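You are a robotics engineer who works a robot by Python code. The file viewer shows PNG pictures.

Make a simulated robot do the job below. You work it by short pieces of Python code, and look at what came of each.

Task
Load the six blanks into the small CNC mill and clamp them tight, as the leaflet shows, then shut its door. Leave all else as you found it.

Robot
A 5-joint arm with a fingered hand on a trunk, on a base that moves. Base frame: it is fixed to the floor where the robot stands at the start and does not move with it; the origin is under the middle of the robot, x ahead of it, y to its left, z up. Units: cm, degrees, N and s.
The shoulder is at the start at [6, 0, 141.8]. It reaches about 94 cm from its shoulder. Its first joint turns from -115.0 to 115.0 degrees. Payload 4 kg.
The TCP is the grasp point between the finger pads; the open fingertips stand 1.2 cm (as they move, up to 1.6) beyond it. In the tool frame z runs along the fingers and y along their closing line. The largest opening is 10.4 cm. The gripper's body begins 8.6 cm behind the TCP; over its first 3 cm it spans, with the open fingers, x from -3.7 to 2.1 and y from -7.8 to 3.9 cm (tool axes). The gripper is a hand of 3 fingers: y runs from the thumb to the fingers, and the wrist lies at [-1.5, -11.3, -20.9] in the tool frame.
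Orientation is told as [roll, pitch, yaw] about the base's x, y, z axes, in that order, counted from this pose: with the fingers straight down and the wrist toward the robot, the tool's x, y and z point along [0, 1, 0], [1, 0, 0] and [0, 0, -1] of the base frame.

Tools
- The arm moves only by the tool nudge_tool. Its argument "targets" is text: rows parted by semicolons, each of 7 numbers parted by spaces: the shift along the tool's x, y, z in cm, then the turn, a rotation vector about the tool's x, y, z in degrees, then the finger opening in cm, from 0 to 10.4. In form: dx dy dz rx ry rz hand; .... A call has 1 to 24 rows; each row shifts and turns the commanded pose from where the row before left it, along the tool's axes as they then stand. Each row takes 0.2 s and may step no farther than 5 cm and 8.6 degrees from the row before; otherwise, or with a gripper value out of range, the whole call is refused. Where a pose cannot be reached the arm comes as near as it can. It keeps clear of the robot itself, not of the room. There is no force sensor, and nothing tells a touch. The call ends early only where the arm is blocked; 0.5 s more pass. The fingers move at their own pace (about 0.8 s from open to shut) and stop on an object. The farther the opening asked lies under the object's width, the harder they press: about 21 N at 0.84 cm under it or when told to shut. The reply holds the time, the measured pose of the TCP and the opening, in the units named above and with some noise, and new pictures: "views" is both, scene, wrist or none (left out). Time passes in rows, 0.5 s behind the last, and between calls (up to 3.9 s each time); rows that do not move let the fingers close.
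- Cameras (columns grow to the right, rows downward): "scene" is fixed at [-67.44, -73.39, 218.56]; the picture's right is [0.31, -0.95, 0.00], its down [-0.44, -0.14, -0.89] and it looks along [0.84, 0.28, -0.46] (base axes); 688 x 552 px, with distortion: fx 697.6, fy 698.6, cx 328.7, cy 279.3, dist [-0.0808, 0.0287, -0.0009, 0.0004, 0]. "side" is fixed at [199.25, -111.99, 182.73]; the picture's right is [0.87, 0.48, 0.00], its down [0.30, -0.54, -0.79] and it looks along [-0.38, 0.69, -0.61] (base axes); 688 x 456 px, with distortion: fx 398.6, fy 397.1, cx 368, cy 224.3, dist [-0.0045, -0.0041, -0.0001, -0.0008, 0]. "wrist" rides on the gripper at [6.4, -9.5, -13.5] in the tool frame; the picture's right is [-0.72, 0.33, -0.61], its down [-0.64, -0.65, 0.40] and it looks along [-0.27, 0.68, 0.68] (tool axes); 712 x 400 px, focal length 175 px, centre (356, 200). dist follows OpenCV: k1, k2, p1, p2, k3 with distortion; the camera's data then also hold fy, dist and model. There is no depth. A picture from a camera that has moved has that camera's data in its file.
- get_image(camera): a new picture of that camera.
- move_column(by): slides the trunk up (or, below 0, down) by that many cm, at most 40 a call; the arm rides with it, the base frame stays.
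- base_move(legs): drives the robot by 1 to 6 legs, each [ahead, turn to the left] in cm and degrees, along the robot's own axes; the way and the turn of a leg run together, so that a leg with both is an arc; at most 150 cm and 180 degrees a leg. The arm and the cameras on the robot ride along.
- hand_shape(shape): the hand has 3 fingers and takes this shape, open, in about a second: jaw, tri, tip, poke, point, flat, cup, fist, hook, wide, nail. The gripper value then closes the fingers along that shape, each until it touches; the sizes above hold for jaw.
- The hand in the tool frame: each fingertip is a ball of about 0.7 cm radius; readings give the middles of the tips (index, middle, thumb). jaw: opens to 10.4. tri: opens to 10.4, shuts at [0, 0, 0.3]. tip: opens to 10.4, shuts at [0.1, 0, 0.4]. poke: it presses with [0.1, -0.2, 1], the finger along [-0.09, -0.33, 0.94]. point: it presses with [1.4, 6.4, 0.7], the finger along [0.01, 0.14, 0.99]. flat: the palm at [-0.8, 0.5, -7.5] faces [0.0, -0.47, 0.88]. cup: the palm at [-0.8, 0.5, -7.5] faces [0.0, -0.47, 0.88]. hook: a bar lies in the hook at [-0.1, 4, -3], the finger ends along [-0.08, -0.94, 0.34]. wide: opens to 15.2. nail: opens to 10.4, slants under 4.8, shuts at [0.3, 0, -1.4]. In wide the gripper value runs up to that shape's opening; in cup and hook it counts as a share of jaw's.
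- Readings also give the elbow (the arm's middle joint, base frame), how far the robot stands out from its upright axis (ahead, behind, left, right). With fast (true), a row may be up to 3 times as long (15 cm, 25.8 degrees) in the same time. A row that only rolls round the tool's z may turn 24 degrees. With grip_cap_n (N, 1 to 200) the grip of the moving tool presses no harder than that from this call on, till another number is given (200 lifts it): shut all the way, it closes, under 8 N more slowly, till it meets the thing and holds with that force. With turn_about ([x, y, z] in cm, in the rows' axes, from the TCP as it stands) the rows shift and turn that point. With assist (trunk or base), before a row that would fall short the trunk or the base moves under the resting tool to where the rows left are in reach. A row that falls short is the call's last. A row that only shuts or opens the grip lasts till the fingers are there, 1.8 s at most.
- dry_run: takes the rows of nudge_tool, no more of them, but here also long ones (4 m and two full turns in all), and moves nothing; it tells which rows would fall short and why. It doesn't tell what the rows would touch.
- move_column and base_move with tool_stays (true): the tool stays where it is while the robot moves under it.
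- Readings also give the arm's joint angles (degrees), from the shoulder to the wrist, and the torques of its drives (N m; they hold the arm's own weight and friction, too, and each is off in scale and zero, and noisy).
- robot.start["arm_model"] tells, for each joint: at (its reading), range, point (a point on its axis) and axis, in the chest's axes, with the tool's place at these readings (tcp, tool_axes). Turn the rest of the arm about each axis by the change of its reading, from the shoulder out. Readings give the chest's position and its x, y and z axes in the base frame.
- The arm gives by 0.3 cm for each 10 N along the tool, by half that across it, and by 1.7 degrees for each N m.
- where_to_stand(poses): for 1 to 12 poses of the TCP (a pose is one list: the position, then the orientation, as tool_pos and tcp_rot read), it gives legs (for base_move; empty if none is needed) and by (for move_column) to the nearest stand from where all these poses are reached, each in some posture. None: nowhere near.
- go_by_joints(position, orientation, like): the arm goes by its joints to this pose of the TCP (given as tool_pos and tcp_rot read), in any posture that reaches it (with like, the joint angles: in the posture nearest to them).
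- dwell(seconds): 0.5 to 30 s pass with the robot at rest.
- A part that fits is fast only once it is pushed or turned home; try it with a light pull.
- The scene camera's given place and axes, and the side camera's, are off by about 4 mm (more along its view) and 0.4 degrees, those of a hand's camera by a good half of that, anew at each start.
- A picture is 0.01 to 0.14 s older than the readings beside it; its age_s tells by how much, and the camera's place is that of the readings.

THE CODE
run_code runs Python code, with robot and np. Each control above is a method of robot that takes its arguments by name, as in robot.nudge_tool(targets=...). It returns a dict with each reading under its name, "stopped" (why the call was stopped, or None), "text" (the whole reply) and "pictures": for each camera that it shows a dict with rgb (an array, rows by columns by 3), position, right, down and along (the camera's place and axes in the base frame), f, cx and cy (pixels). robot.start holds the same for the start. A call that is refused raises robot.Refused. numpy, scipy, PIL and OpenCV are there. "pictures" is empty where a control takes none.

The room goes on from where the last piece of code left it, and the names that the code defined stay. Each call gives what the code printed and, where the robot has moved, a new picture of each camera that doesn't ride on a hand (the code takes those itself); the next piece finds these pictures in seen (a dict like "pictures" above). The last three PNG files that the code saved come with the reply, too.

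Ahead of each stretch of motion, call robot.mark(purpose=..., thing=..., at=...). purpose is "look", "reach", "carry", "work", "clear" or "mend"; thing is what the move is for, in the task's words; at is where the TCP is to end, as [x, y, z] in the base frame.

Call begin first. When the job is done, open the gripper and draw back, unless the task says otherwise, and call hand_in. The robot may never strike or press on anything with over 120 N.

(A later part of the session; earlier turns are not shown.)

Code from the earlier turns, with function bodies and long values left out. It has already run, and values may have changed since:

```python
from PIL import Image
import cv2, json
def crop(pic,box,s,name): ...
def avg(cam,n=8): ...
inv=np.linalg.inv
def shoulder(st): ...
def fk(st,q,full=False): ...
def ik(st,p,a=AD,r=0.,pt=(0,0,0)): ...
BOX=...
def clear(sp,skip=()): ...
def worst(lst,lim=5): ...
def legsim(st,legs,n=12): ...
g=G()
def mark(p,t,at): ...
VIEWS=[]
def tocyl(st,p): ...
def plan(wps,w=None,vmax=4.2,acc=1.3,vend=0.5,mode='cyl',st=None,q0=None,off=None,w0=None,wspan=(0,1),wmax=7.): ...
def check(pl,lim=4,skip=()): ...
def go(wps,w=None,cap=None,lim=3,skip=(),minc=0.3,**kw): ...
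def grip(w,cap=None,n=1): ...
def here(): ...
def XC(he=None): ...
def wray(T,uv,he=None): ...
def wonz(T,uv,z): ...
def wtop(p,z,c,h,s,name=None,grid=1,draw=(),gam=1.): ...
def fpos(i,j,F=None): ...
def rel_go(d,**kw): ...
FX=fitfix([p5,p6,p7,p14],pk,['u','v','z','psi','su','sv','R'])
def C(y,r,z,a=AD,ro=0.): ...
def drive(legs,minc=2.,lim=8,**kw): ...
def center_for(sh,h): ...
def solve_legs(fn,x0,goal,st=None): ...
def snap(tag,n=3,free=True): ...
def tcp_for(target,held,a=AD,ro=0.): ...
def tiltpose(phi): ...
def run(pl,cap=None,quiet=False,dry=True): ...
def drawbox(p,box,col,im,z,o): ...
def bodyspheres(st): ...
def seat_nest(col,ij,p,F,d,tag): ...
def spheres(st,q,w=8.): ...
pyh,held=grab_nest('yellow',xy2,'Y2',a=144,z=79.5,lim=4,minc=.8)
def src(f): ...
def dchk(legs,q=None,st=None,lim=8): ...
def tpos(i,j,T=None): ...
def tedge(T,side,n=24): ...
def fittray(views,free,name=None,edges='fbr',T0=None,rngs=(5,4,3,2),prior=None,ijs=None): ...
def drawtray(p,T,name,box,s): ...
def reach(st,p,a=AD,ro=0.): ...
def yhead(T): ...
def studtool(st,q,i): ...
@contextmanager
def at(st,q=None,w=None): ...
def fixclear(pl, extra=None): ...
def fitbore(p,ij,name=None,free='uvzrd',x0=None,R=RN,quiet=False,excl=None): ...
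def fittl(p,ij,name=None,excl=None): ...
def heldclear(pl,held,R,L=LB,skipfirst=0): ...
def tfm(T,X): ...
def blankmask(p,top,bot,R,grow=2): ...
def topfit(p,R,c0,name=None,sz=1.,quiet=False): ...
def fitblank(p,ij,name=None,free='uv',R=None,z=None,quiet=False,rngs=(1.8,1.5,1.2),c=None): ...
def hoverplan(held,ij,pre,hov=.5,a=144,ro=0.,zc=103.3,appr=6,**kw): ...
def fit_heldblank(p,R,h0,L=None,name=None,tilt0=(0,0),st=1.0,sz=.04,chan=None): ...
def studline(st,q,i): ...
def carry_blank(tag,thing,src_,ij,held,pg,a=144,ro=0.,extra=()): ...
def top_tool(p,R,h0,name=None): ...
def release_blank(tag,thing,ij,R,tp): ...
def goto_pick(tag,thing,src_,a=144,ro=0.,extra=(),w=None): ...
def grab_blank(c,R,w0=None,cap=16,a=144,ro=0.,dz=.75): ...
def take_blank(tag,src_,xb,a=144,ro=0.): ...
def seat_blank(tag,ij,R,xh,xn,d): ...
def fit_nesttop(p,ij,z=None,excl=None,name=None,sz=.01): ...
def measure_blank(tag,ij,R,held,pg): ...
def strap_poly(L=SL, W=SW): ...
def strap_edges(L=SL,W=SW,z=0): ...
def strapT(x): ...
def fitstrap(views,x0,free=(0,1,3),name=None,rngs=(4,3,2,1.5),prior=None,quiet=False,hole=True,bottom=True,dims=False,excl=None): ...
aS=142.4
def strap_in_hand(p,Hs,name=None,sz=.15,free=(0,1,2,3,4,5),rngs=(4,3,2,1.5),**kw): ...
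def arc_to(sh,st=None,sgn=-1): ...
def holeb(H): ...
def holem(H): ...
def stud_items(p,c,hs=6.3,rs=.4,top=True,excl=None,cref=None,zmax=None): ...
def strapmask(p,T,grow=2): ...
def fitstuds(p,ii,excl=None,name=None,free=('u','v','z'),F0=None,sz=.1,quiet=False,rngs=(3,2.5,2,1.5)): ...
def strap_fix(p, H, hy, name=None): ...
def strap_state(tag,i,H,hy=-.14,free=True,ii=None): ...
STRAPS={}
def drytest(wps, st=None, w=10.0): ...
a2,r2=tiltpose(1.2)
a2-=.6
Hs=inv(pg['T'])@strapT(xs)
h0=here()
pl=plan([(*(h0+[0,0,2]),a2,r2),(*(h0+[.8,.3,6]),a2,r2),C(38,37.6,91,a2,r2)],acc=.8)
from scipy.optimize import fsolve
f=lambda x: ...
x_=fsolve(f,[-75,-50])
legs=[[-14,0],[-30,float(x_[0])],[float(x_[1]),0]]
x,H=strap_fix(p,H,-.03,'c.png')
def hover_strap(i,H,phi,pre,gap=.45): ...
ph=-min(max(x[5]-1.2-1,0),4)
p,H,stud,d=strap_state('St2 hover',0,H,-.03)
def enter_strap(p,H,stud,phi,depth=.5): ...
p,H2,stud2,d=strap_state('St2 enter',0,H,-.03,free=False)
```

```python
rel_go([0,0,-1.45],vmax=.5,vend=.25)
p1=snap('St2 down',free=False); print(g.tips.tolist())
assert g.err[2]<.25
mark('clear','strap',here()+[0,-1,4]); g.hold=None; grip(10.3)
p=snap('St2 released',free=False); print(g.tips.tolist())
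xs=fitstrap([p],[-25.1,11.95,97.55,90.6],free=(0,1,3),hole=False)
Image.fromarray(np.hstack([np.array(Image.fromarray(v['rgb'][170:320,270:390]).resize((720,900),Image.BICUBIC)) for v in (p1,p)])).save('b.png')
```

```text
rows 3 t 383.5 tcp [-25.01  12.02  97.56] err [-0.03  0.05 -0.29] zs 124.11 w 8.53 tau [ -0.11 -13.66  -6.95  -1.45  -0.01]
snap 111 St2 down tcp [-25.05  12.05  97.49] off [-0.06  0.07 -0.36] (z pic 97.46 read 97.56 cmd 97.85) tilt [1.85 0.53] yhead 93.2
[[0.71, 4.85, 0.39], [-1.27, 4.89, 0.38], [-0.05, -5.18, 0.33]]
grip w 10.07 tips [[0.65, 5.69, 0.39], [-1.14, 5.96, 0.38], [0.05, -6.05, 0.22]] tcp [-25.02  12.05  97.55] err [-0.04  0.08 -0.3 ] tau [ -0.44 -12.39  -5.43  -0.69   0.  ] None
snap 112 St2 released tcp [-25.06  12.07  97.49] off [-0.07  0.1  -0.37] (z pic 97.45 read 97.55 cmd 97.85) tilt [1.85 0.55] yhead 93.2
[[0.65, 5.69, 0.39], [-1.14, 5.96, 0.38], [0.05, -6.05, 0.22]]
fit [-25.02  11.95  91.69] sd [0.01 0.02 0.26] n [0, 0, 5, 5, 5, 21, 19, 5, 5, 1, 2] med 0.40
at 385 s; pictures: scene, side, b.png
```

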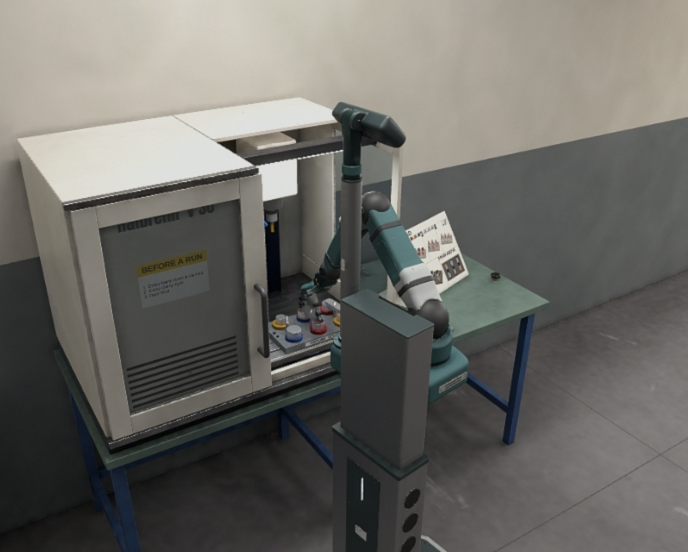

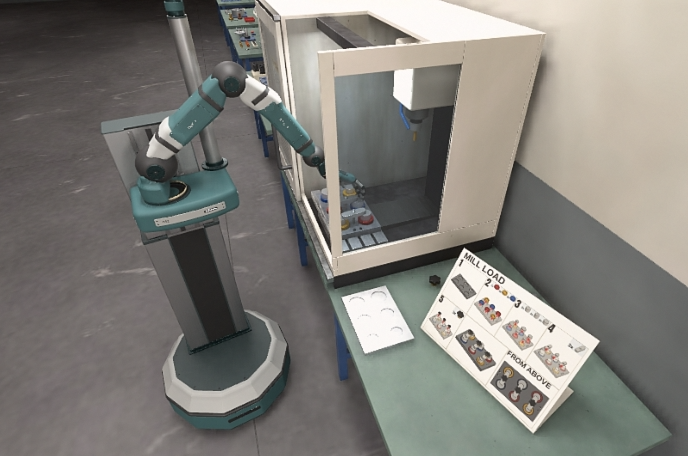

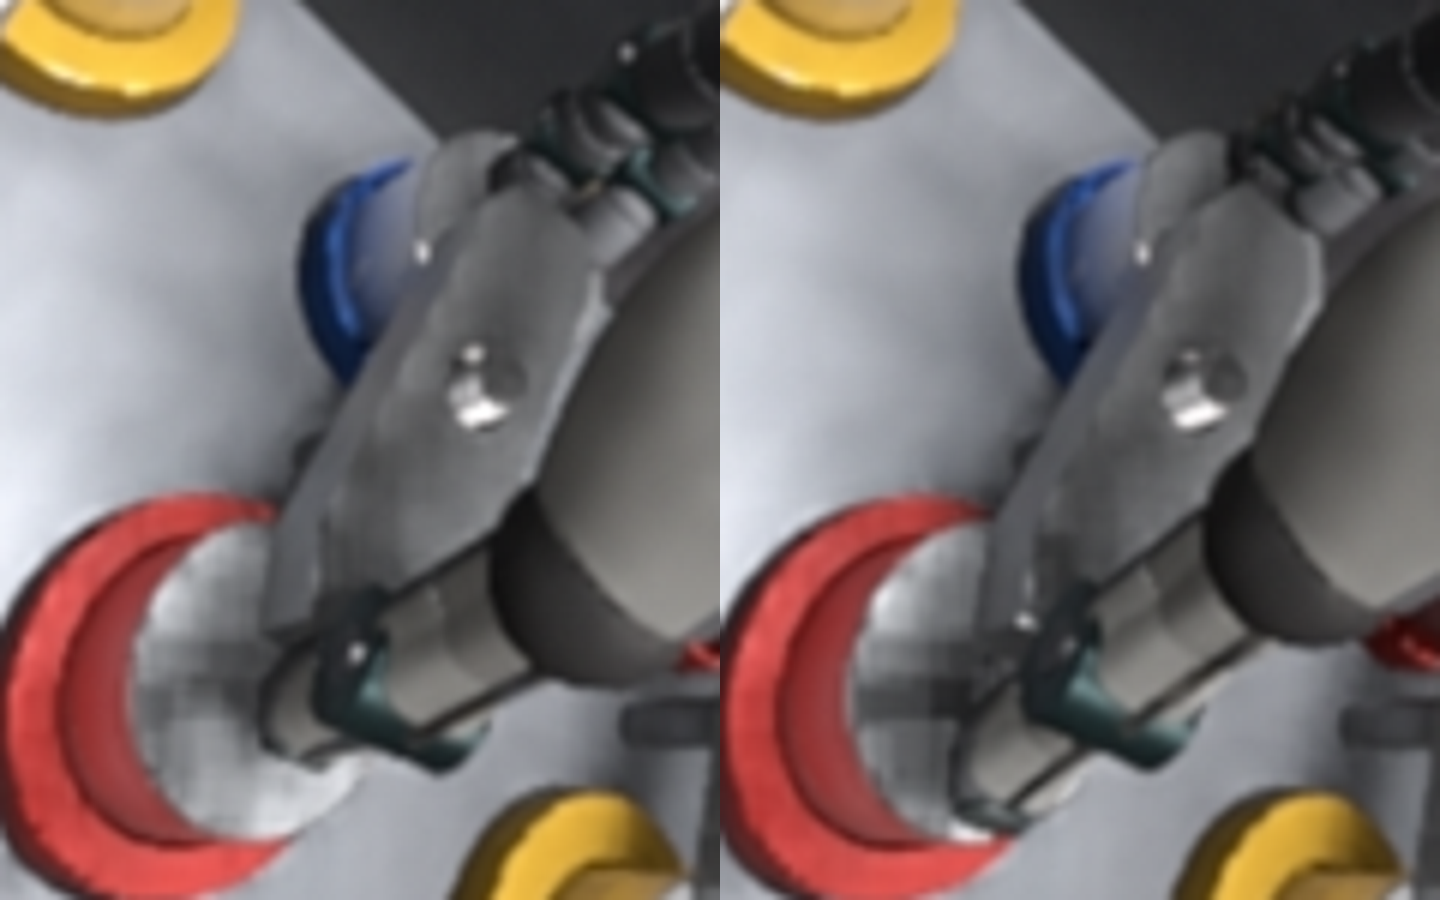

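```python
STRAPS[0]=strapT([-25.05,11.95,97.55,91.7,0,0])
for sv_ in (-12,-8,-4,0,3):
    for zs in (124,131,138):
        st=np.array([*center_for((28.6,sv_),90),zs])
        try:
            q=ik(st,np.array([28.2,59.9,79.25]),aS,0); print(sv_,zs,q.round(0),'yh %.1f'%yhead(fk(st,q)),worst([clear(spheres(st,q,10.4)+bodyspheres(st),('bench',))],7))
        except Exception as e: print(sv_,zs,e)
wtop(pyh,78.05,[28,62],8,50,'a.png',grid=1)
```

```text
-12 124 [ 1. 83. 55.  4.  0.] yh 89.1 {'rwall': (5.9, 'chest', 0), 'post': (5.7, 'chest', 0), 'wall': (0.5, 'fing', 0), 'leaf': (1.4, 'fore', 0)}
-12 131 [ 1. 97. 40.  6.  0.] yh 89.1 {'rwall': (5.9, 'chest', 0), 'post': (5.7, 'chest', 0), 'wall': (0.5, 'fing', 0), 'leaf': (1.0, 'fore', 0)}
-12 138 out of reach D=71.3 at [28.2  59.9  79.25]
-8 124 [ 1. 77. 70. -5.  0.] yh 89.1 {'rwall': (4.2, 'chest', 0), 'post': (4.3, 'chest', 0), 'wall': (0.5, 'fing', 0), 'leg1': (6.6, 'base', 0), 'leaf': (2.8, 'fore', 0)}
-8 131 [ 1. 89. 58. -5.  0.] yh 89.1 {'rwall': (4.2, 'chest', 0), 'post': (4.3, 'chest', 0), 'wall': (0.5, 'fing', 0), 'leg1': (6.6, 'base', 0), 'leaf': (2.8, 'fore', 0)}
-8 138 [  1. 104.  39.  -1.   0.] yh 89.1 {'rwall': (4.2, 'chest', 0), 'post': (4.3, 'chest', 0), 'wall': (0.5, 'fing', 0), 'leg1': (6.6, 'base', 0), 'leaf': (2.2, 'fore', 0)}
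-4 124 [  1.  73.  81. -12.   0.] yh 89.0 {'rwall': (4.0, 'chest', 0), 'post': (4.2, 'chest', 0), 'wall': (0.5, 'fing', 0), 'leg1': (5.8, 'base', 0), 'leaf': (3.9, 'fore', 0)}
-4 131 [  1.  84.  71. -13.   0.] yh 89.0 {'rwall': (4.0, 'chest', 0), 'post': (4.2, 'chest', 0), 'wall': (0.5, 'fing', 0), 'leg1': (5.8, 'base', 0), 'leaf': (4.1, 'fore', 0)}
-4 138 [  1.  97.  57. -11.   0.] yh 89.0 {'rwall': (4.0, 'chest', 0), 'post': (4.2, 'chest', 0), 'wall': (0.5, 'fing', 0), 'leg1': (5.8, 'base', 0), 'leaf': (3.8, 'fore', 0)}
0 124 [  1.  70.  91. -18.   0.] yh 88.9 {'rwall': (4.0, 'chest', 0), 'post': (4.2, 'chest', 0), 'wall': (0.5, 'fing', 0), 'leg1': (4.5, 'base', 0), 'leaf': (4.8, 'fore', 0)}
0 131 [  1.  81.  82. -20.   0.] yh 88.9 {'rwall': (4.0, 'chest', 0), 'post': (4.2, 'chest', 0), 'wall': (0.5, 'fing', 0), 'leg1': (4.5, 'base', 0), 'leaf': (5.0, 'fore', 0)}
0 138 [  1.  93.  69. -19.   0.] yh 88.9 {'rwall': (4.0, 'chest', 0), 'post': (4.2, 'chest', 0), 'wall': (0.5, 'fing', 0), 'leg1': (4.5, 'base', 0), 'leaf': (4.9, 'fore', 0)}
3 124 [  1.  68.  98. -23.   0.] yh 88.9 {'rwall': (4.0, 'chest', 0), 'post': (4.2, 'chest', 0), 'wall': (0.5, 'fing', 0), 'leg1': (4.4, 'base', 0), 'leaf': (5.4, 'fore', 0)}
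3 131 [  1.  79.  89. -25.   0.] yh 88.9 {'rwall': (4.0, 'chest', 0), 'post': (4.2, 'chest', 0), 'wall': (0.5, 'fing', 0), 'leg1': (4.4, 'base', 0), 'leaf': (5.6, 'fore', 0)}
3 138 [  1.  91.  77. -25.   0.] yh 88.9 {'rwall': (4.0, 'chest', 0), 'post': (4.2, 'chest', 0), 'wall': (0.5, 'fing', 0), 'leg1': (4.4, 'base', 0), 'leaf': (5.6, 'fore', 0)}
at 385 s; pictures: a.png
```

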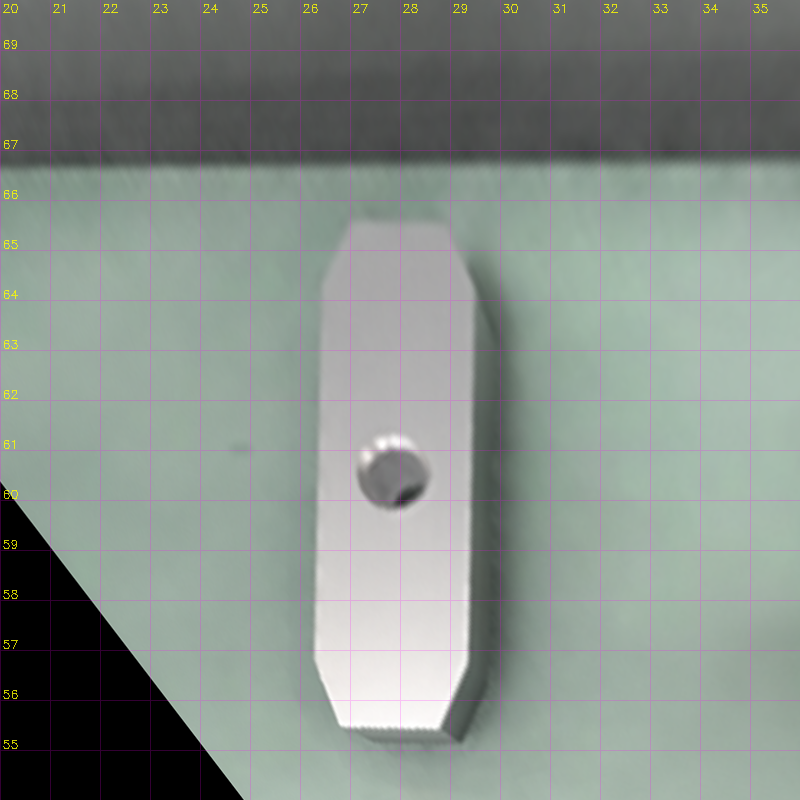

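```python
def wall_plane(v,box):
    # beige/grey border of the wall
    I=cv2.GaussianBlur(v['rgb'].astype(np.float32).mean(2),(0,0),1.); P=[]
    for y in range(box[1],box[3],3):
        r=I[y,box[0]:box[2]]; d=np.gradient(r); k=int(np.argmax(d))
        if 1<k<len(r)-2 and d[k]>6: P.append((box[0]+k+.5*(d[k-1]-d[k+1])/(d[k-1]-2*d[k]+d[k+1]),y))
    P=np.array(P); c=(v['T']@XC())[:3,3]; X=wonz(v['T'],P,c[2]-1) if False else None
    Tc=v['T']@XC(); D=np.array([np.array(wray(v['T'],q_)[1]).ravel() for q_ in P]); s=D[:,2]/D[:,1]
    return c,np.median(s),np.std(s),len(P)
print(wray(VIEWS[49]['T'],np.array([300.,10])))
obs=[wall_plane(VIEWS[49],(290,5,460,150)),wall_plane(VIEWS[69],(410,5,560,170)),wall_plane(VIEWS[80],(550,5,650,160)),wall_plane(VIEWS[101],(555,95,640,165))]
for o in obs: print(o)
A=np.array([[o[1],-1] for o in obs]); b=np.array([o[1]*o[0][1]-o[0][2] for o in obs]); sol=np.linalg.lstsq(A,b,rcond=None)[0]; print('wall v,z',sol,A@sol-b)
```

```text
(array([ 26.81,  37.  , 124.84]), array([[-0.39,  1.39, -0.45]]))
(array([ 26.81,  37.  , 124.84]), np.float64(-0.3093306386901982), np.float64(0.0006478587392237899), 49)
(array([ 13.47, -15.32, 115.93]), np.float64(-0.009776043296515477), np.float64(0.09509189558704327), 55)
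(array([ 4.78,  2.96, 98.29]), np.float64(0.2537418484428554), np.float64(0.051767912220641796), 51)
(array([ 12.3 ,  17.98, 105.65]), np.float64(0.18397123339745705), np.float64(0.00022307128707638662), 24)
wall v,z [ 68.83 115.03] [-0.03  0.08 -0.02 -0.02]
at 385 s; pictures: none, as the robot has not moved
```

```python
BOX['wall']=(-300,300,68.6,90,0,300)
h0=here(); hc=tocyl(g.sc,h0); a0,r0=g.qc[1:4].sum(),g.qc[4]; g.off=np.array([-.05,.1,-.2])
plx=plan([(*(h0+[0,0,2.2]),a0,r0),C(hc[0],hc[1]-4,102,143),C(hc[0]-1,46,104,143),C(hc[0]-12,39.5,107,143),C(35,39.5,110,143),C(0,42,111,143)],w=9.,wspan=(.2,.5))
print(len(plx['ws']),check(plx,6,('plate','bench')),fixclear(plx),max(q[2] for q in plx['qs']))
goal3=center_for((28.9,0),90)
legs=solve_legs(lambda x:[[x[0],0],[32,x[1]],[x[2],0]],[35,80,12],goal3); print(legs,dchk(legs,plx['qs'][-1]))
run(plx); mark('reach','strap',[28.3,59.8,79.3])
drive(legs[:2]); legs=arc_to((28.9,0),sgn=1); print(legs,legsim(g.sc,legs)[-1],dchk(legs))
```

```text
22 {'post': (3.4, 'fing', 9), 'rwall': (4.9, 'fing', 9)} (3.32, 'fing', 0, 2) 144.4697854020896
[[np.float64(39.16191423125367), 0], [32, np.float64(80.61380631007884)], [np.float64(13.091327308919624), 0]] {'post': (4.5, 'chest', 35), 'rwall': (4.3, 'chest', 35), 'leaf': (6.3, 'fing', 25), 'leg1': (4.8, 'base', 35), 'bench': (6.3, 'col', 35)}
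rows 22 t 389.5 tcp [ 18.59 -40.05 110.69] err [-0.04  0.14 -0.51] zs 124.11 w 9.21 tau [-0.09 -5.72 -6.21 -0.74  0.  ]
legs [[39.2, 0.0], [32.0, 80.6]] near {'rwall': (6.8, 'chest', 23), 'post': (6.6, 'chest', 23), 'leaf': (6.7, 'fing', 23)}
stand [ 29.78 -19.4   88.08 124.  ] shoulder [ 29.98 -13.4  124.  ] d [-0.37  0.17 -0.24] dq [-0.49  0.75  0.02 -0.87  0.6 ]
[[13.432020566081272, 6.91568760217012]] [ 29.42  -5.98  95.   124.  ] {'rwall': (3.9, 'chest', 11), 'post': (4.1, 'chest', 11), 'leaf': (6.2, 'thumb', 11), 'leg1': (5.6, 'base', 11), 'bench': (5.2, 'col', 11)}
at 396 s; pictures: scene, side
```

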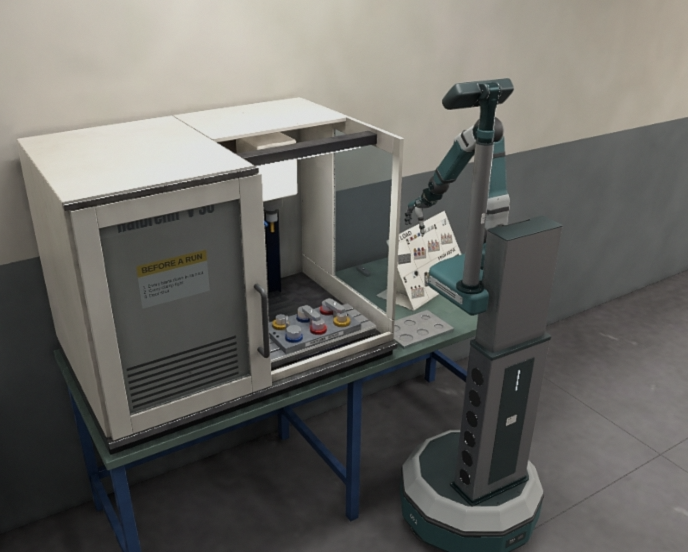

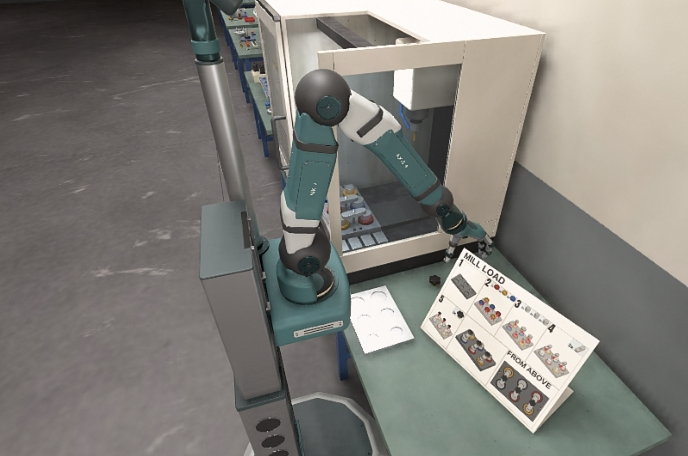

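```python
drive([[13.4,3.]]); g.off=np.array([-.15,.1,-.28])
t=tcp_for([28.35,59.83,81.7],[-.15,-.1,0],aS)
pl=plan([(28.4,52,108,143,0),(t[0],58,97,143,0),(t[0],t[1]-.2,86,aS,0),(*t,aS,0)],w=10.4,wspan=(0,.4)); print(len(pl['ws']),check(pl,6,('bench',)),yhead(fk(g.sc,pl['qs'][-1])))
assert all(v[0]>.7 for v in check(pl,6,('bench',)).values())
run(pl); p=snap('St3 pre'); print(g.w,g.tips.tolist()); xs=fitstrap([p],[28.35,59.83,79.3,89],name='a.png'); Image.fromarray(p['rgb']).resize((1424,800),Image.BICUBIC).save('b.png')
```

```text
legs [[13.4, 3.0]] near {'rwall': (5.1, 'chest', 11), 'post': (5.4, 'chest', 11), 'leaf': (6.1, 'thumb', 11), 'leg1': (5.8, 'base', 11), 'bench': (6.1, 'col', 11)}
stand [ 29.79  -6.23  91.21 124.17] shoulder [ 29.66  -0.23 124.17] d [-0.3   0.14 -0.34] dq [-0.49  0.75  0.02 -0.87  0.6 ]
13 {'wall': (1.0, 'fing', 11), 'leaf': (5.5, 'fore', 12)} 89.82068162249887
rows 13 t 400.5 tcp [28.12 59.76 81.67] err [-0.23 -0.07 -0.31] zs 124.17 w 9.91 tau [ -0.31 -14.34  -3.68  -0.82   0.  ]
snap 113 St3 pre tcp [28.08 59.78 81.75] off [-0.27 -0.05 -0.24] (z pic 81.64 read 81.67 cmd 81.98) tilt [-0.45  0.54] yhead 89.7
9.91 [[0.61, 5.86, 0.26], [-1.08, 5.86, 0.39], [-0.06, -6.0, 0.15]]
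fit [28.56 59.82 88.16] sd [0.01 0.02 0.2 ] n [0, 13, 5, 3, 3, 22, 22, 5, 5, 2, 2, 24] med 0.32
at 400 s; pictures: scene, side, a.png, b.png
```

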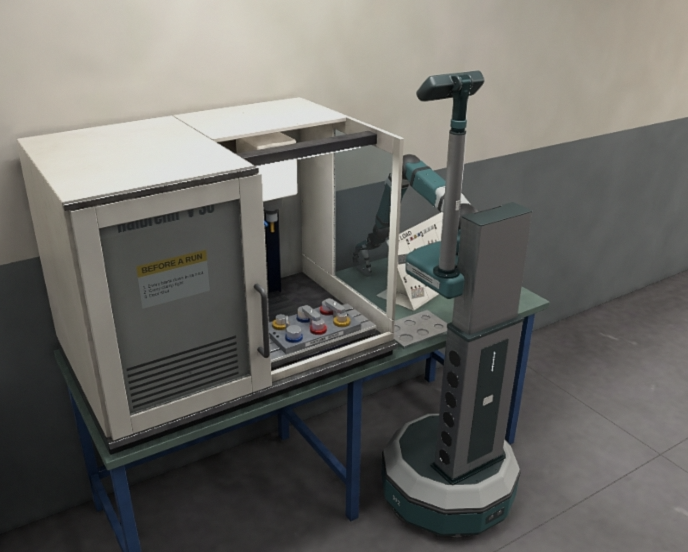

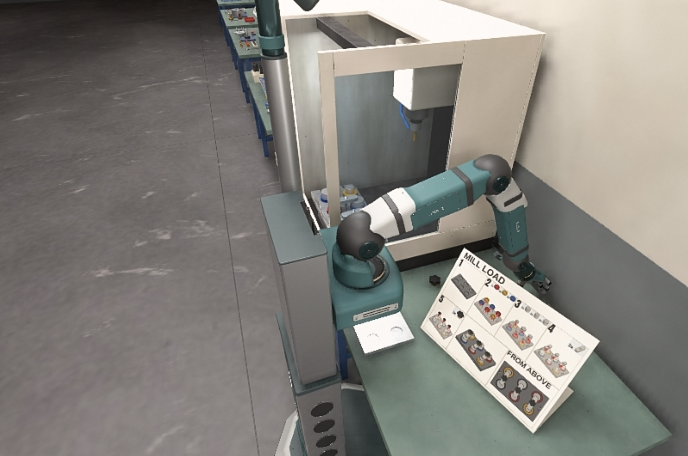

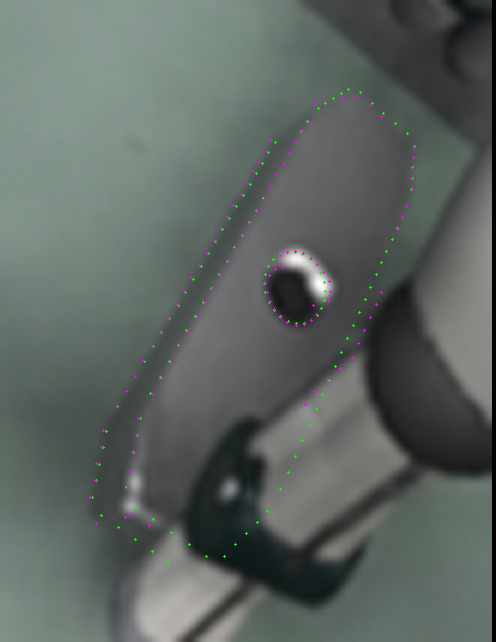

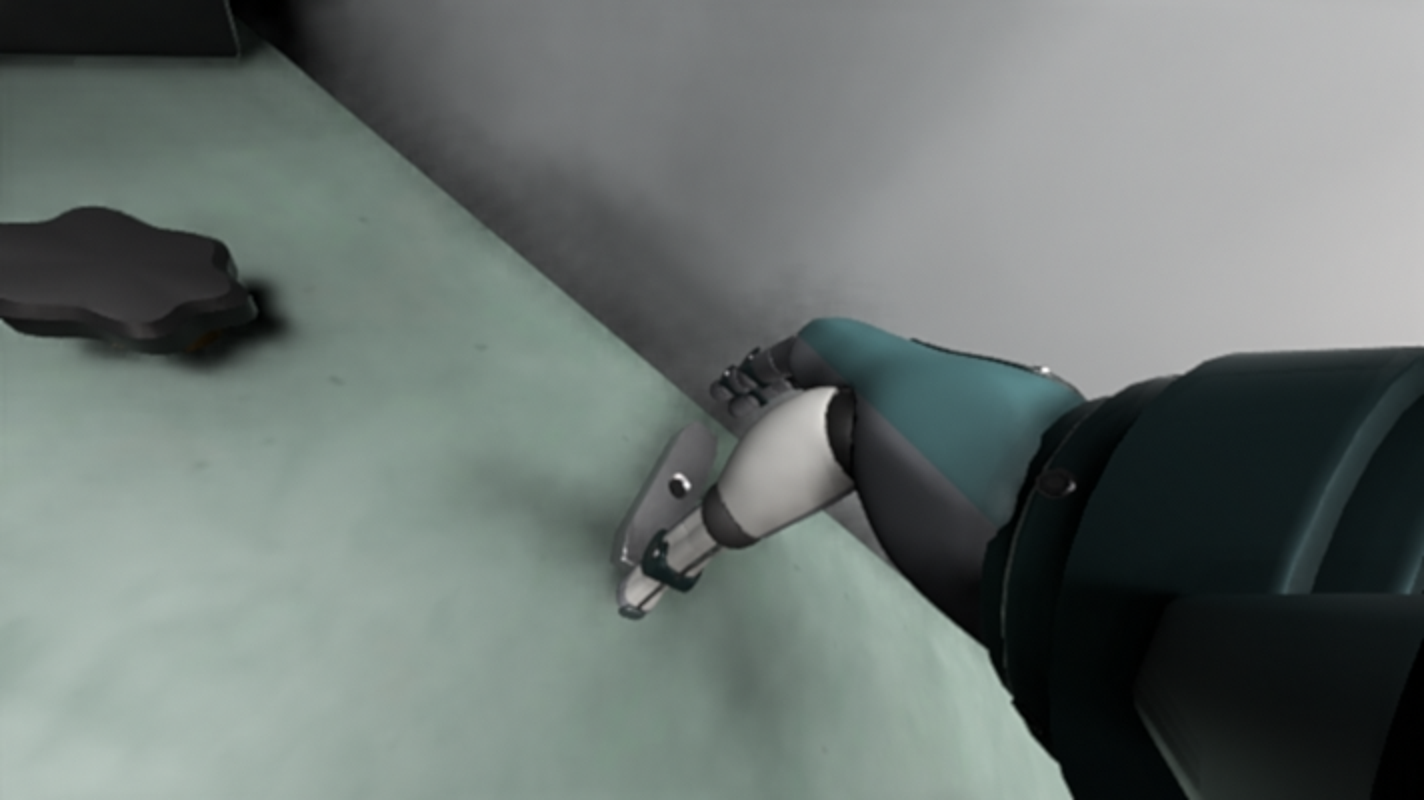

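```python
t=tcp_for([xs[0],xs[1],79.3],[-.13,-.08,-.02],aS,0); print(t)
go([(t[0],t[1],80.9,aS,0),(*t,aS,0)],mode='lin',skip=('bench',),vmax=.8,vend=.3)
p=snap('St3 down',free=False); print(g.w,g.tips.tolist()); xs=fitstrap([p],xs[:6],free=(0,1,3),name='a.png'); hh=(inv(p['T'])@[*xs[:3],1])[:3]; print('in hand',hh)
for tp_ in g.tips: print((p['T']@[*tp_,1])[:3])
if abs(hh[0]+.1)<.25 and abs(hh[1]+.05)<.25 and g.err[2]<0 and p['T'][2,3]<79.4:
    grip(7.5,14); g.hold=g.w
    pg=snap('St3 gripped',free=False); print(g.tips.tolist()); xs=fitstrap([pg],xs[:6],free=(0,1,3),name='b.png'); Hs=inv(pg['T'])@strapT(xs); print('in hand',Hs[:3,3])
```

```text
[28.43 59.9  79.28]
near {'wall': (0.9, 'fing', 3)}
rows 4 t 401.7 tcp [28.51 60.   79.12] err [-0.19  0.04 -0.4 ] zs 124.17 w 9.96 tau [ -0.39 -14.11  -4.18  -0.84   0.01]
snap 114 St3 down tcp [28.32 60.05 79.06] off [-0.38  0.1  -0.46] (z pic 79.03 read 79.12 cmd 79.52) tilt [-0.35  0.63] yhead 89.6
9.96 [[0.61, 5.86, 0.26], [-1.08, 5.86, 0.39], [-0.06, -6.0, 0.15]]
fit [28.42 59.76 88.94] sd [0.01 0.02 0.26] n [0, 0, 3, 5, 5, 22, 22, 5, 2, 1, 2, 23] med 0.37
in hand [-0.1  -0.29 -0.24]
[27.75 65.92 78.87]
[29.44 65.91 78.73]
[28.33 54.05 78.84]
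grip w 8.88 tips [[0.66, 4.66, 0.42], [-1.14, 4.81, 0.44], [0.02, -5.7, 0.21]] tcp [28.51 59.97 79.16] err [-0.19  0.02 -0.36] tau [ -0.51 -13.32  -3.11  -0.3   -0.01] None
snap 115 St3 gripped tcp [28.32 60.03 79.11] off [-0.38  0.08 -0.41] (z pic 79.08 read 79.16 cmd 79.52) tilt [-0.36  0.65] yhead 89.6
[[0.66, 4.66, 0.42], [-1.14, 4.81, 0.44], [0.02, -5.7, 0.21]]
fit [28.43 59.77 88.76] sd [0.01 0.02 0.26] n [0, 0, 2, 5, 5, 22, 19, 5, 2, 0, 1, 23] med 0.33
in hand [-0.11 -0.25 -0.2 ]
at 403 s; pictures: scene, side, a.png, b.png
```

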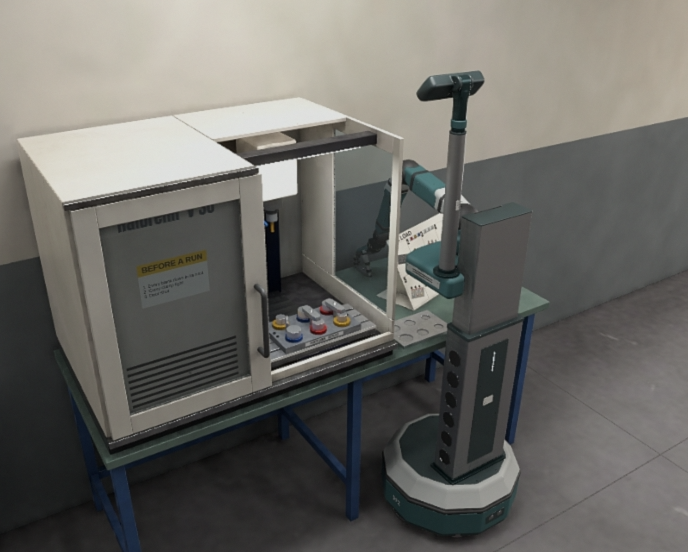

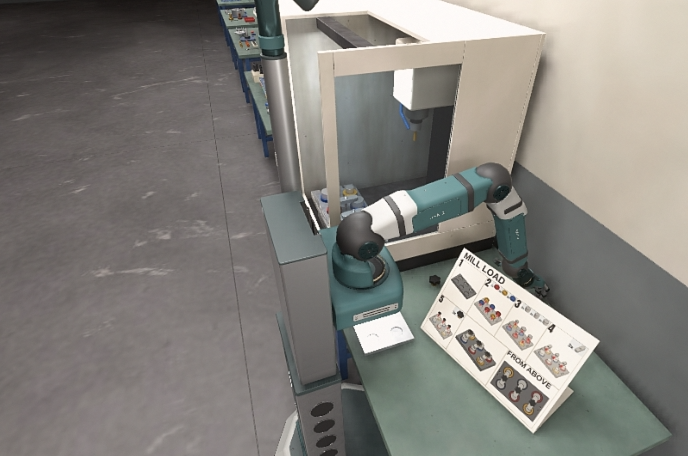

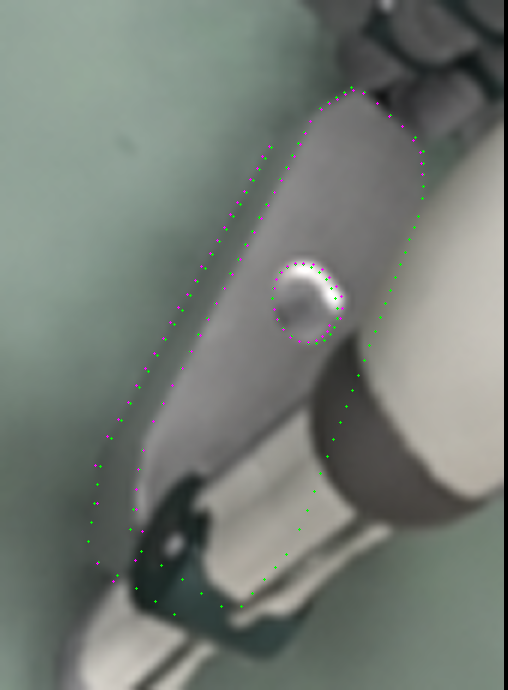

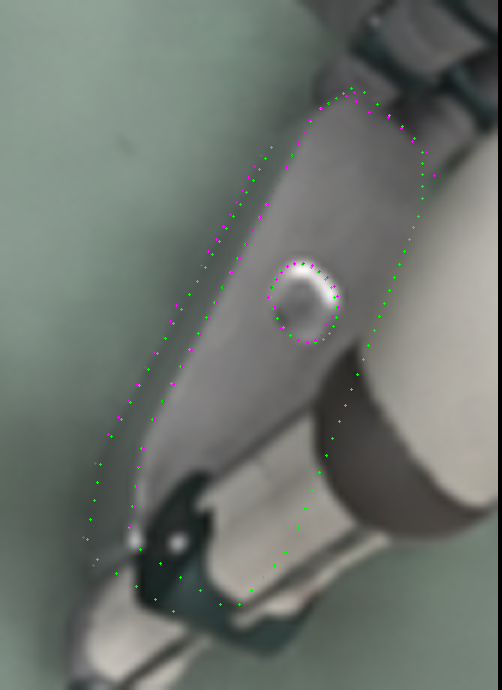

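```python
mark('carry','strap',fpos(-1,0)+[0,0,5.1])
rel_go([0,-.2,2.5],vmax=.7,vend=.3,acc=.25)
p=snap('St3 lifted'); print(g.tips.tolist()); x,H=strap_fix(p,Hs,-.2,'a.png')
Image.fromarray(np.hstack([np.array(Image.fromarray(v['rgb'][180:310,285:385]).resize((600,780),Image.BICUBIC)) for v in (pg,p)])).save('b.png')
```

```text
near {'wall': (2.4, 'fing', 0)}
rows 5 t 404.1 tcp [28.4  59.75 81.58] err [-0.3   0.   -0.44] zs 124.17 w 8.88 tau [ -0.5  -15.07  -4.97  -1.     0.03]
snap 116 St3 lifted tcp [28.34 59.86 81.68] off [-0.36  0.11 -0.33] (z pic 81.51 read 81.58 cmd 82.02) tilt [-0.36  0.62] yhead 89.7
[[0.66, 4.66, 0.42], [-1.12, 4.71, 0.44], [0.02, -5.62, 0.21]]
fit [28.4  59.48 81.88 88.65  0.1   2.92] sd [0.01 0.02 0.   0.25 0.45 0.58] n [0, 0, 3, 5, 5, 21, 22, 5, 5, 0, 1, 24] med 0.13
in hand [-0.06 -0.37 -0.2 ] pose [28.4  59.48 81.88 88.65  0.1   2.92]
height by y-constraint 0.06
at 404 s; pictures: scene, side, a.png, b.png
```

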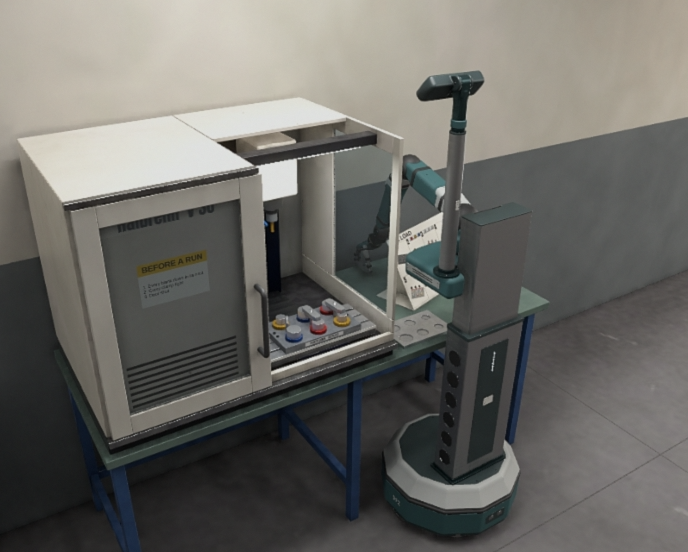

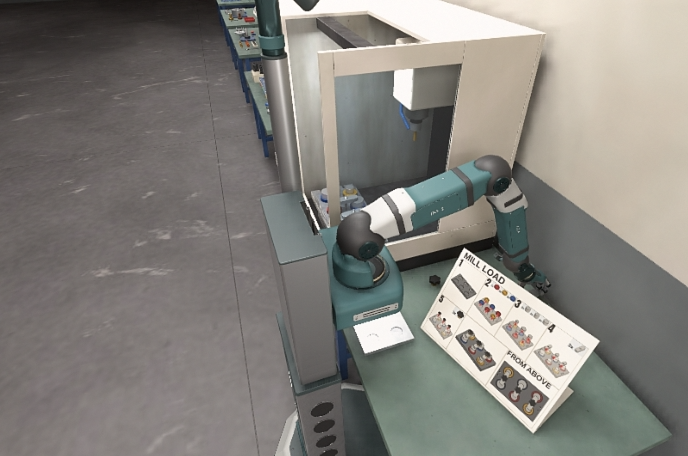

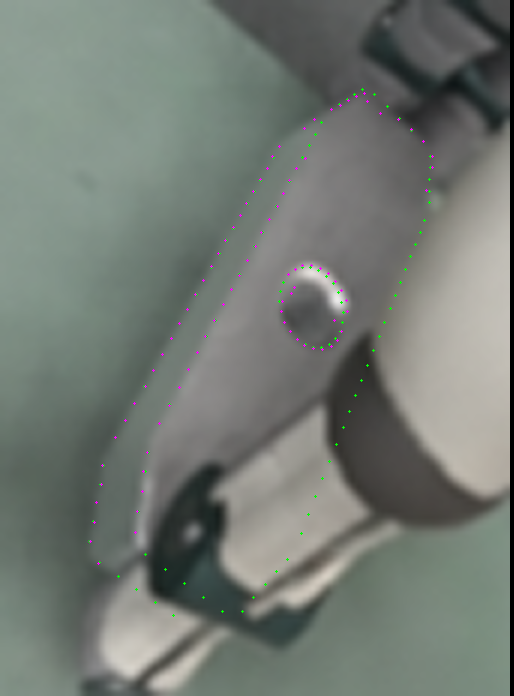

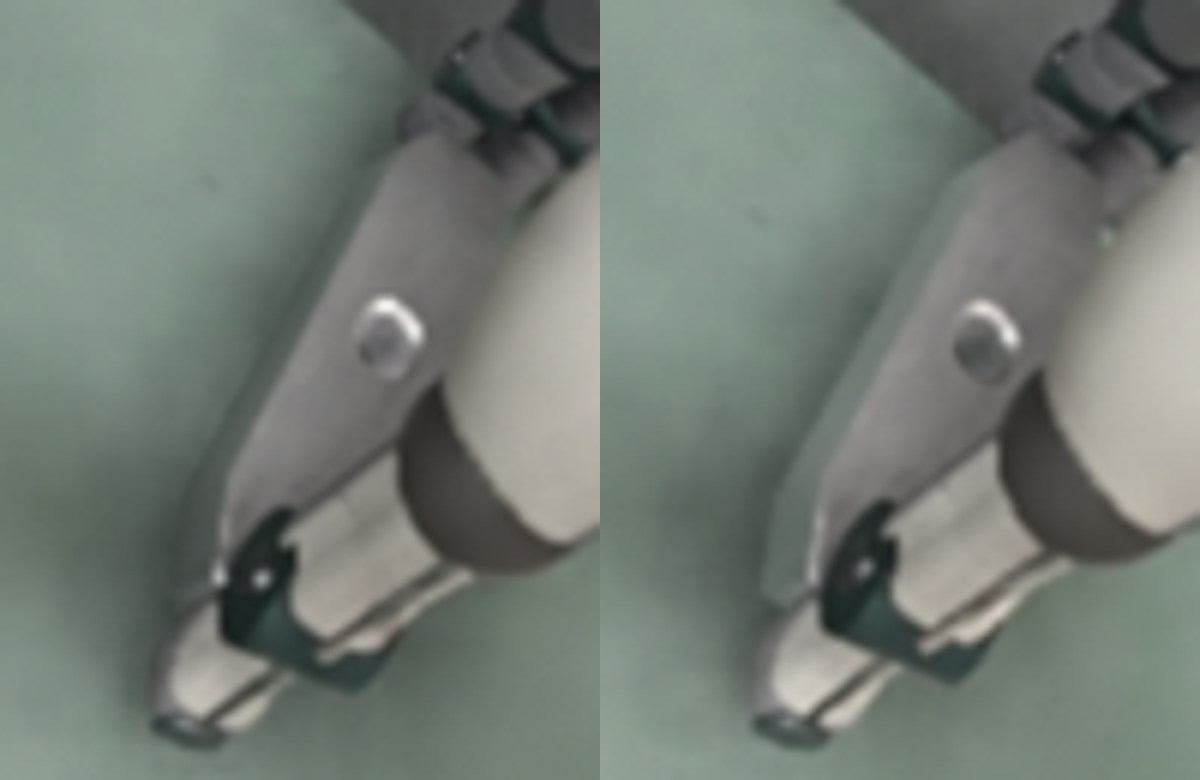

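```python
H[:3,3]=[-.09,-.3,-.12]
pl=plan([(28.4,59.3,87,aS,0),(28.4,58,97,aS,0),(28.6,52,108,aS,0),C(0,42,111,aS)],acc=.8); print(len(pl['ws']),check(pl,6,('bench',))); run(pl)
p=snap('St3 up'); print(g.tips.tolist()); x,H1=strap_fix(p,H,-.3,'a.png')
f=lambda x:shoulder(legsim(g.sc,[[-13,0],[-30,x[0]],[x[1],0]])[-1])[:2]-np.array([-33.0,-45]); x_=fsolve(f,[-80,-50]); legs=[[-13,0],[-30,float(x_[0])],[float(x_[1]),0]]; print(legs,dchk(legs))
assert abs(x[4])<5 and abs(x[5])<9
drive(legs); print(g.w)
p=snap('St3 at stand'); print(g.tips.tolist()); x,H1=strap_fix(p,H,-.3,'b.png')
```

```text
15 {'wall': (2.6, 'fing', 0), 'leaf': (5.5, 'fore', 0)}
t 407.6 stop None st [ 30.1   -6.36  91.21 124.17] q [  2.1   3.9 139.2  -0.9   0.4] 
 tcp [ 29.19  41.72 110.9 ] fk-tcp [-0.09 -0.09  0.04] z [-0.    0.02 -1.  ] yhead 88.7 w 7.6 tau [-0.57 -6.5  -5.65 -0.65  0.03]
Traceback (most recent call last):
  File "code172", line 2, in <module>
    pl=plan([(28.4,59.3,87,aS,0),(28.4,58,97,aS,0),(28.6,52,108,aS,0),C(0,42,111,aS)],acc=.8); print(len(pl['ws']),check(pl,6,('bench',))); run(pl)
                                                                                                                                            ~~~^^^^
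  File "code60", line 26, in run
    if g.hold and abs(g.w-g.hold)>.5: show(); raise RuntimeError('grip changed')
                                              ^^^^^^^^^^^^^^^^^^^^^^^^^^^^^^^^^^
RuntimeError: grip changed
at 408 s; pictures: scene, side
```

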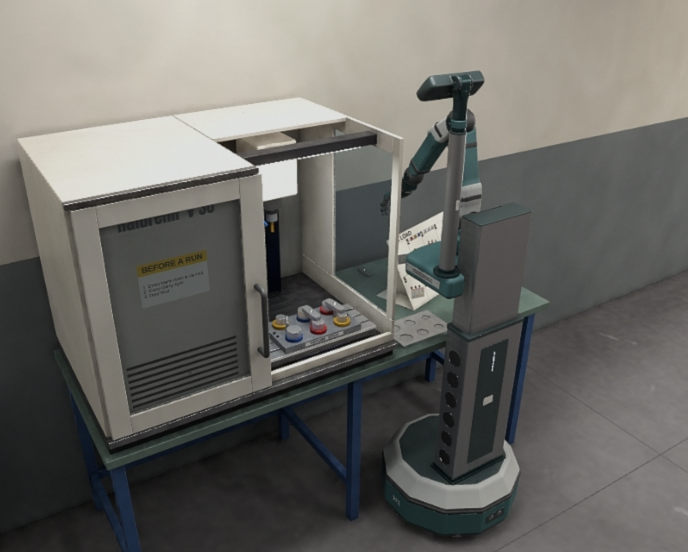

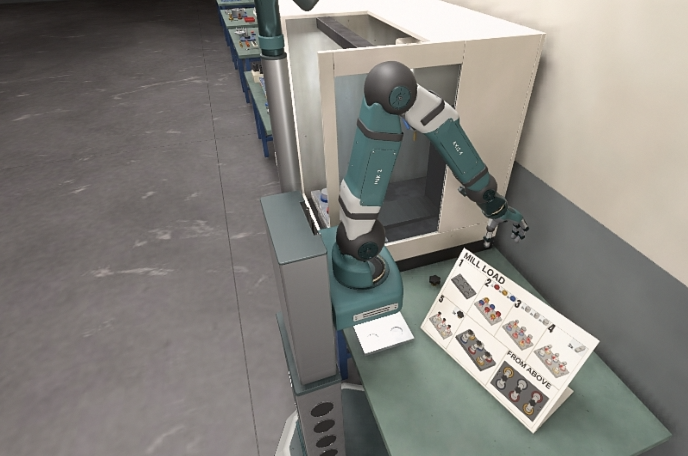

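```python
g.hold=None
p=snap('St3 lost'); Image.fromarray(p['rgb']).resize((1424,800),Image.BICUBIC).save('a.png'); wtop(p,79.3,[28,56],13,36,'b.png',grid=2)
ps=avg('scene',6); crop(ps,(325,220,445,320),8,'c.png')
```

```text
snap 117 St3 lost tcp [ 29.07  41.81 110.97] off [-0.06  0.15 -0.36] (z pic 110.76 read 110.90 cmd 111.33) tilt [-0.15  0.92] yhead 88.9
at 408 s; pictures: a.png, b.png, c.png
```

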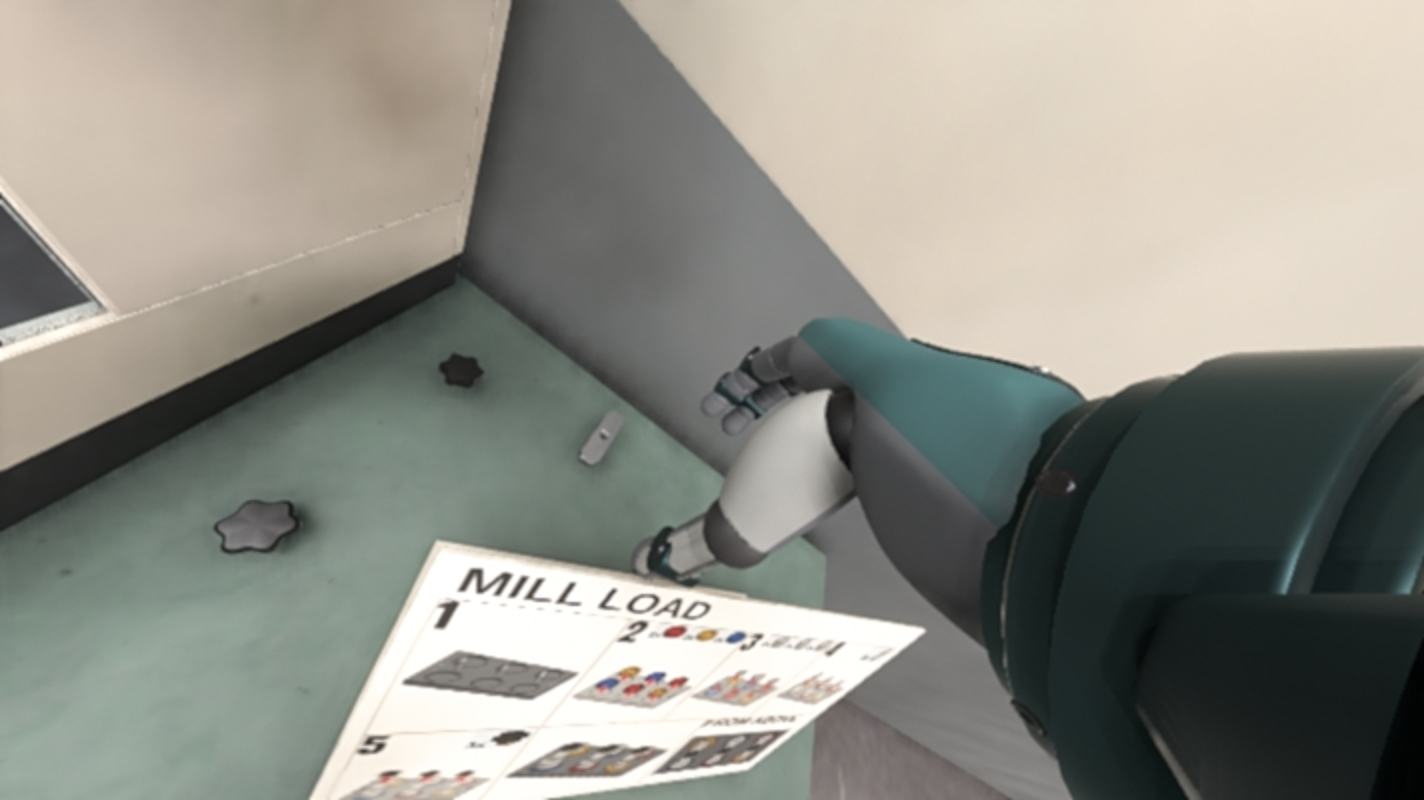

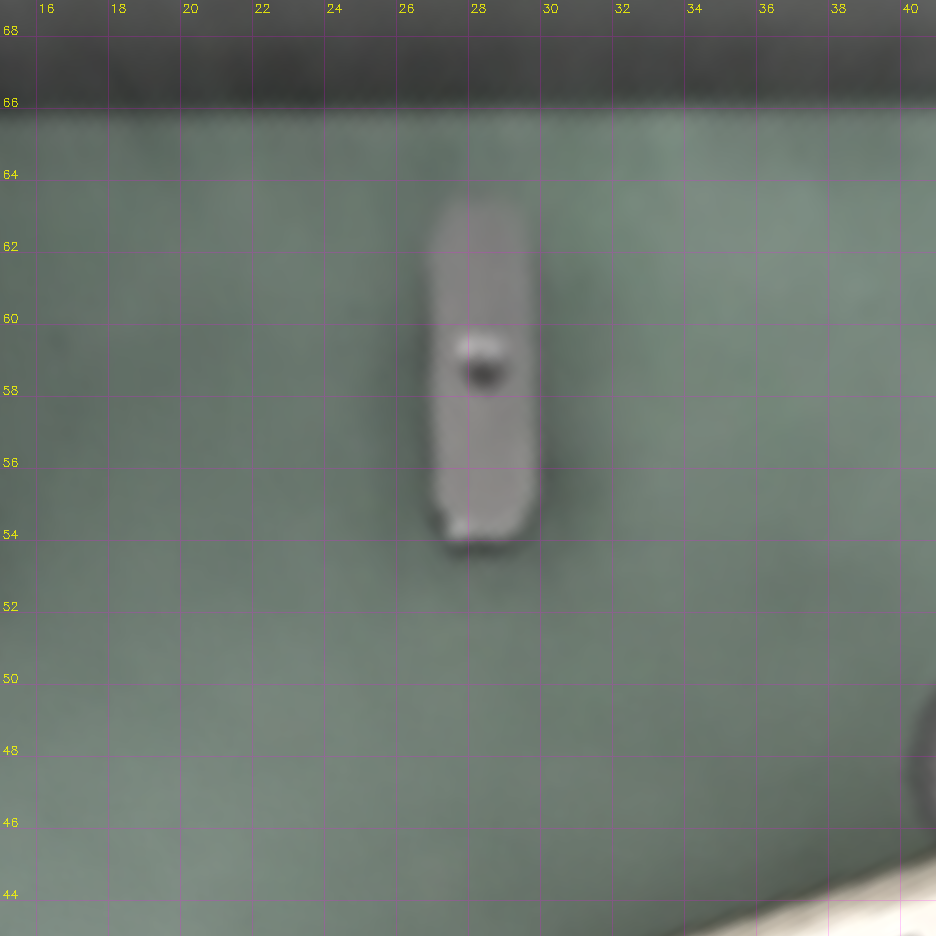

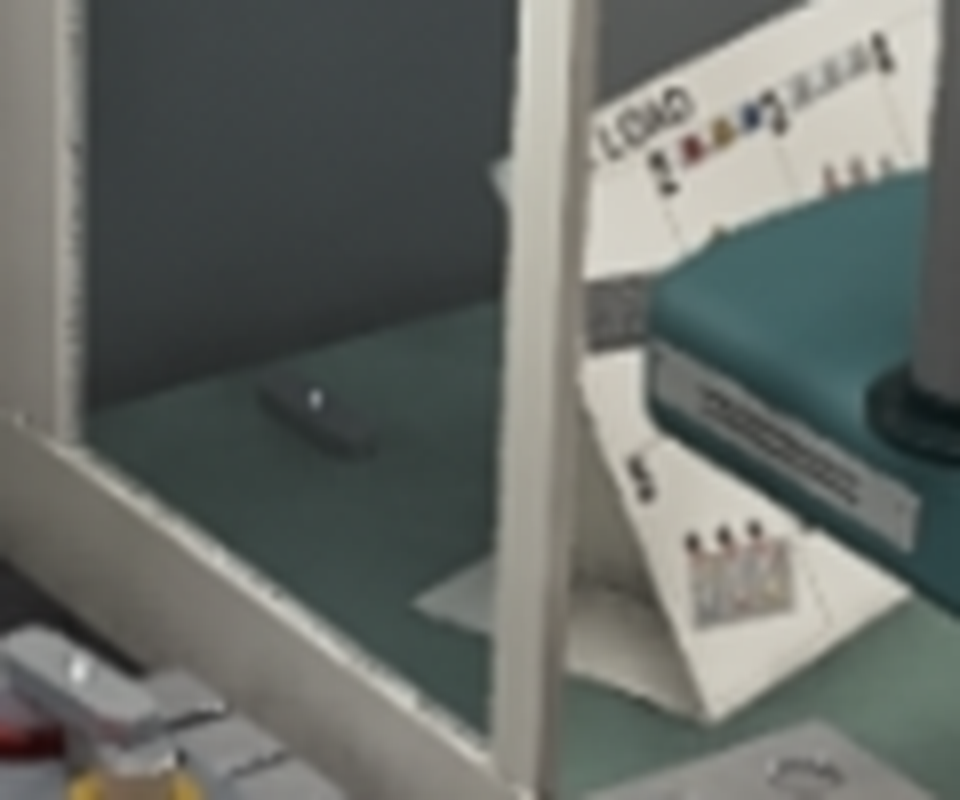

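```python
xs=fitstrap([p],[28.4,58.85,79.3,91],name='c.png')
mark('mend','strap',[xs[0],xs[1],79.3]); g.off=np.array([-.3,.05,-.3])
t=tcp_for([xs[0],xs[1]+.1,81.6],[-.2,.05,0],aS)
pl=plan([(28.5,52,108,143,0),(t[0],57.3,97,143,0),(t[0],t[1]-.2,86,aS,0),(*t,aS,0)],w=10.4,wspan=(0,.4)); print(len(pl['ws']),check(pl,6,('bench',)),yhead(fk(g.sc,pl['qs'][-1])))
assert all(v[0]>.7 for v in check(pl,6,('bench',)).values())
run(pl); p=snap('St3 pre b'); print(g.w,g.tips.tolist()); xs=fitstrap([p],xs[:6],name='a.png')
Image.fromarray(np.hstack([np.array(Image.fromarray(VIEWS[k]['rgb'][230:320,295:375]).resize((400,450),Image.BICUBIC)) for k in (93,106,115,116)])).save('b.png')
```

```text
fit [28.42 58.77 91.29] sd [0.02 0.04 0.47] n [22, 5, 5, 5, 5, 5, 5, 5, 24] med 0.15
13 {'wall': (2.1, 'fing', 12), 'leaf': (4.6, 'fore', 12)} 89.65340633747009
rows 13 t 410.5 tcp [28.08 58.92 81.48] err [-0.44  0.16 -0.42] zs 124.17 w 9.52 tau [ -0.09 -13.9   -3.53  -0.74  -0.03]
snap 118 St3 pre b tcp [28.12 58.99 81.62] off [-0.4   0.22 -0.28] (z pic 81.50 read 81.48 cmd 81.90) tilt [-0.53  0.44] yhead 89.6
9.52 [[0.52, 5.87, 0.26], [-1.19, 5.78, 0.38], [-0.05, -5.93, 0.12]]
fit [28.45 58.83 90.92] sd [0.01 0.02 0.2 ] n [0, 17, 5, 5, 22, 22, 5, 5, 1, 2, 23] med 0.39
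at 411 s; pictures: scene, side, c.png, a.png, b.png
```

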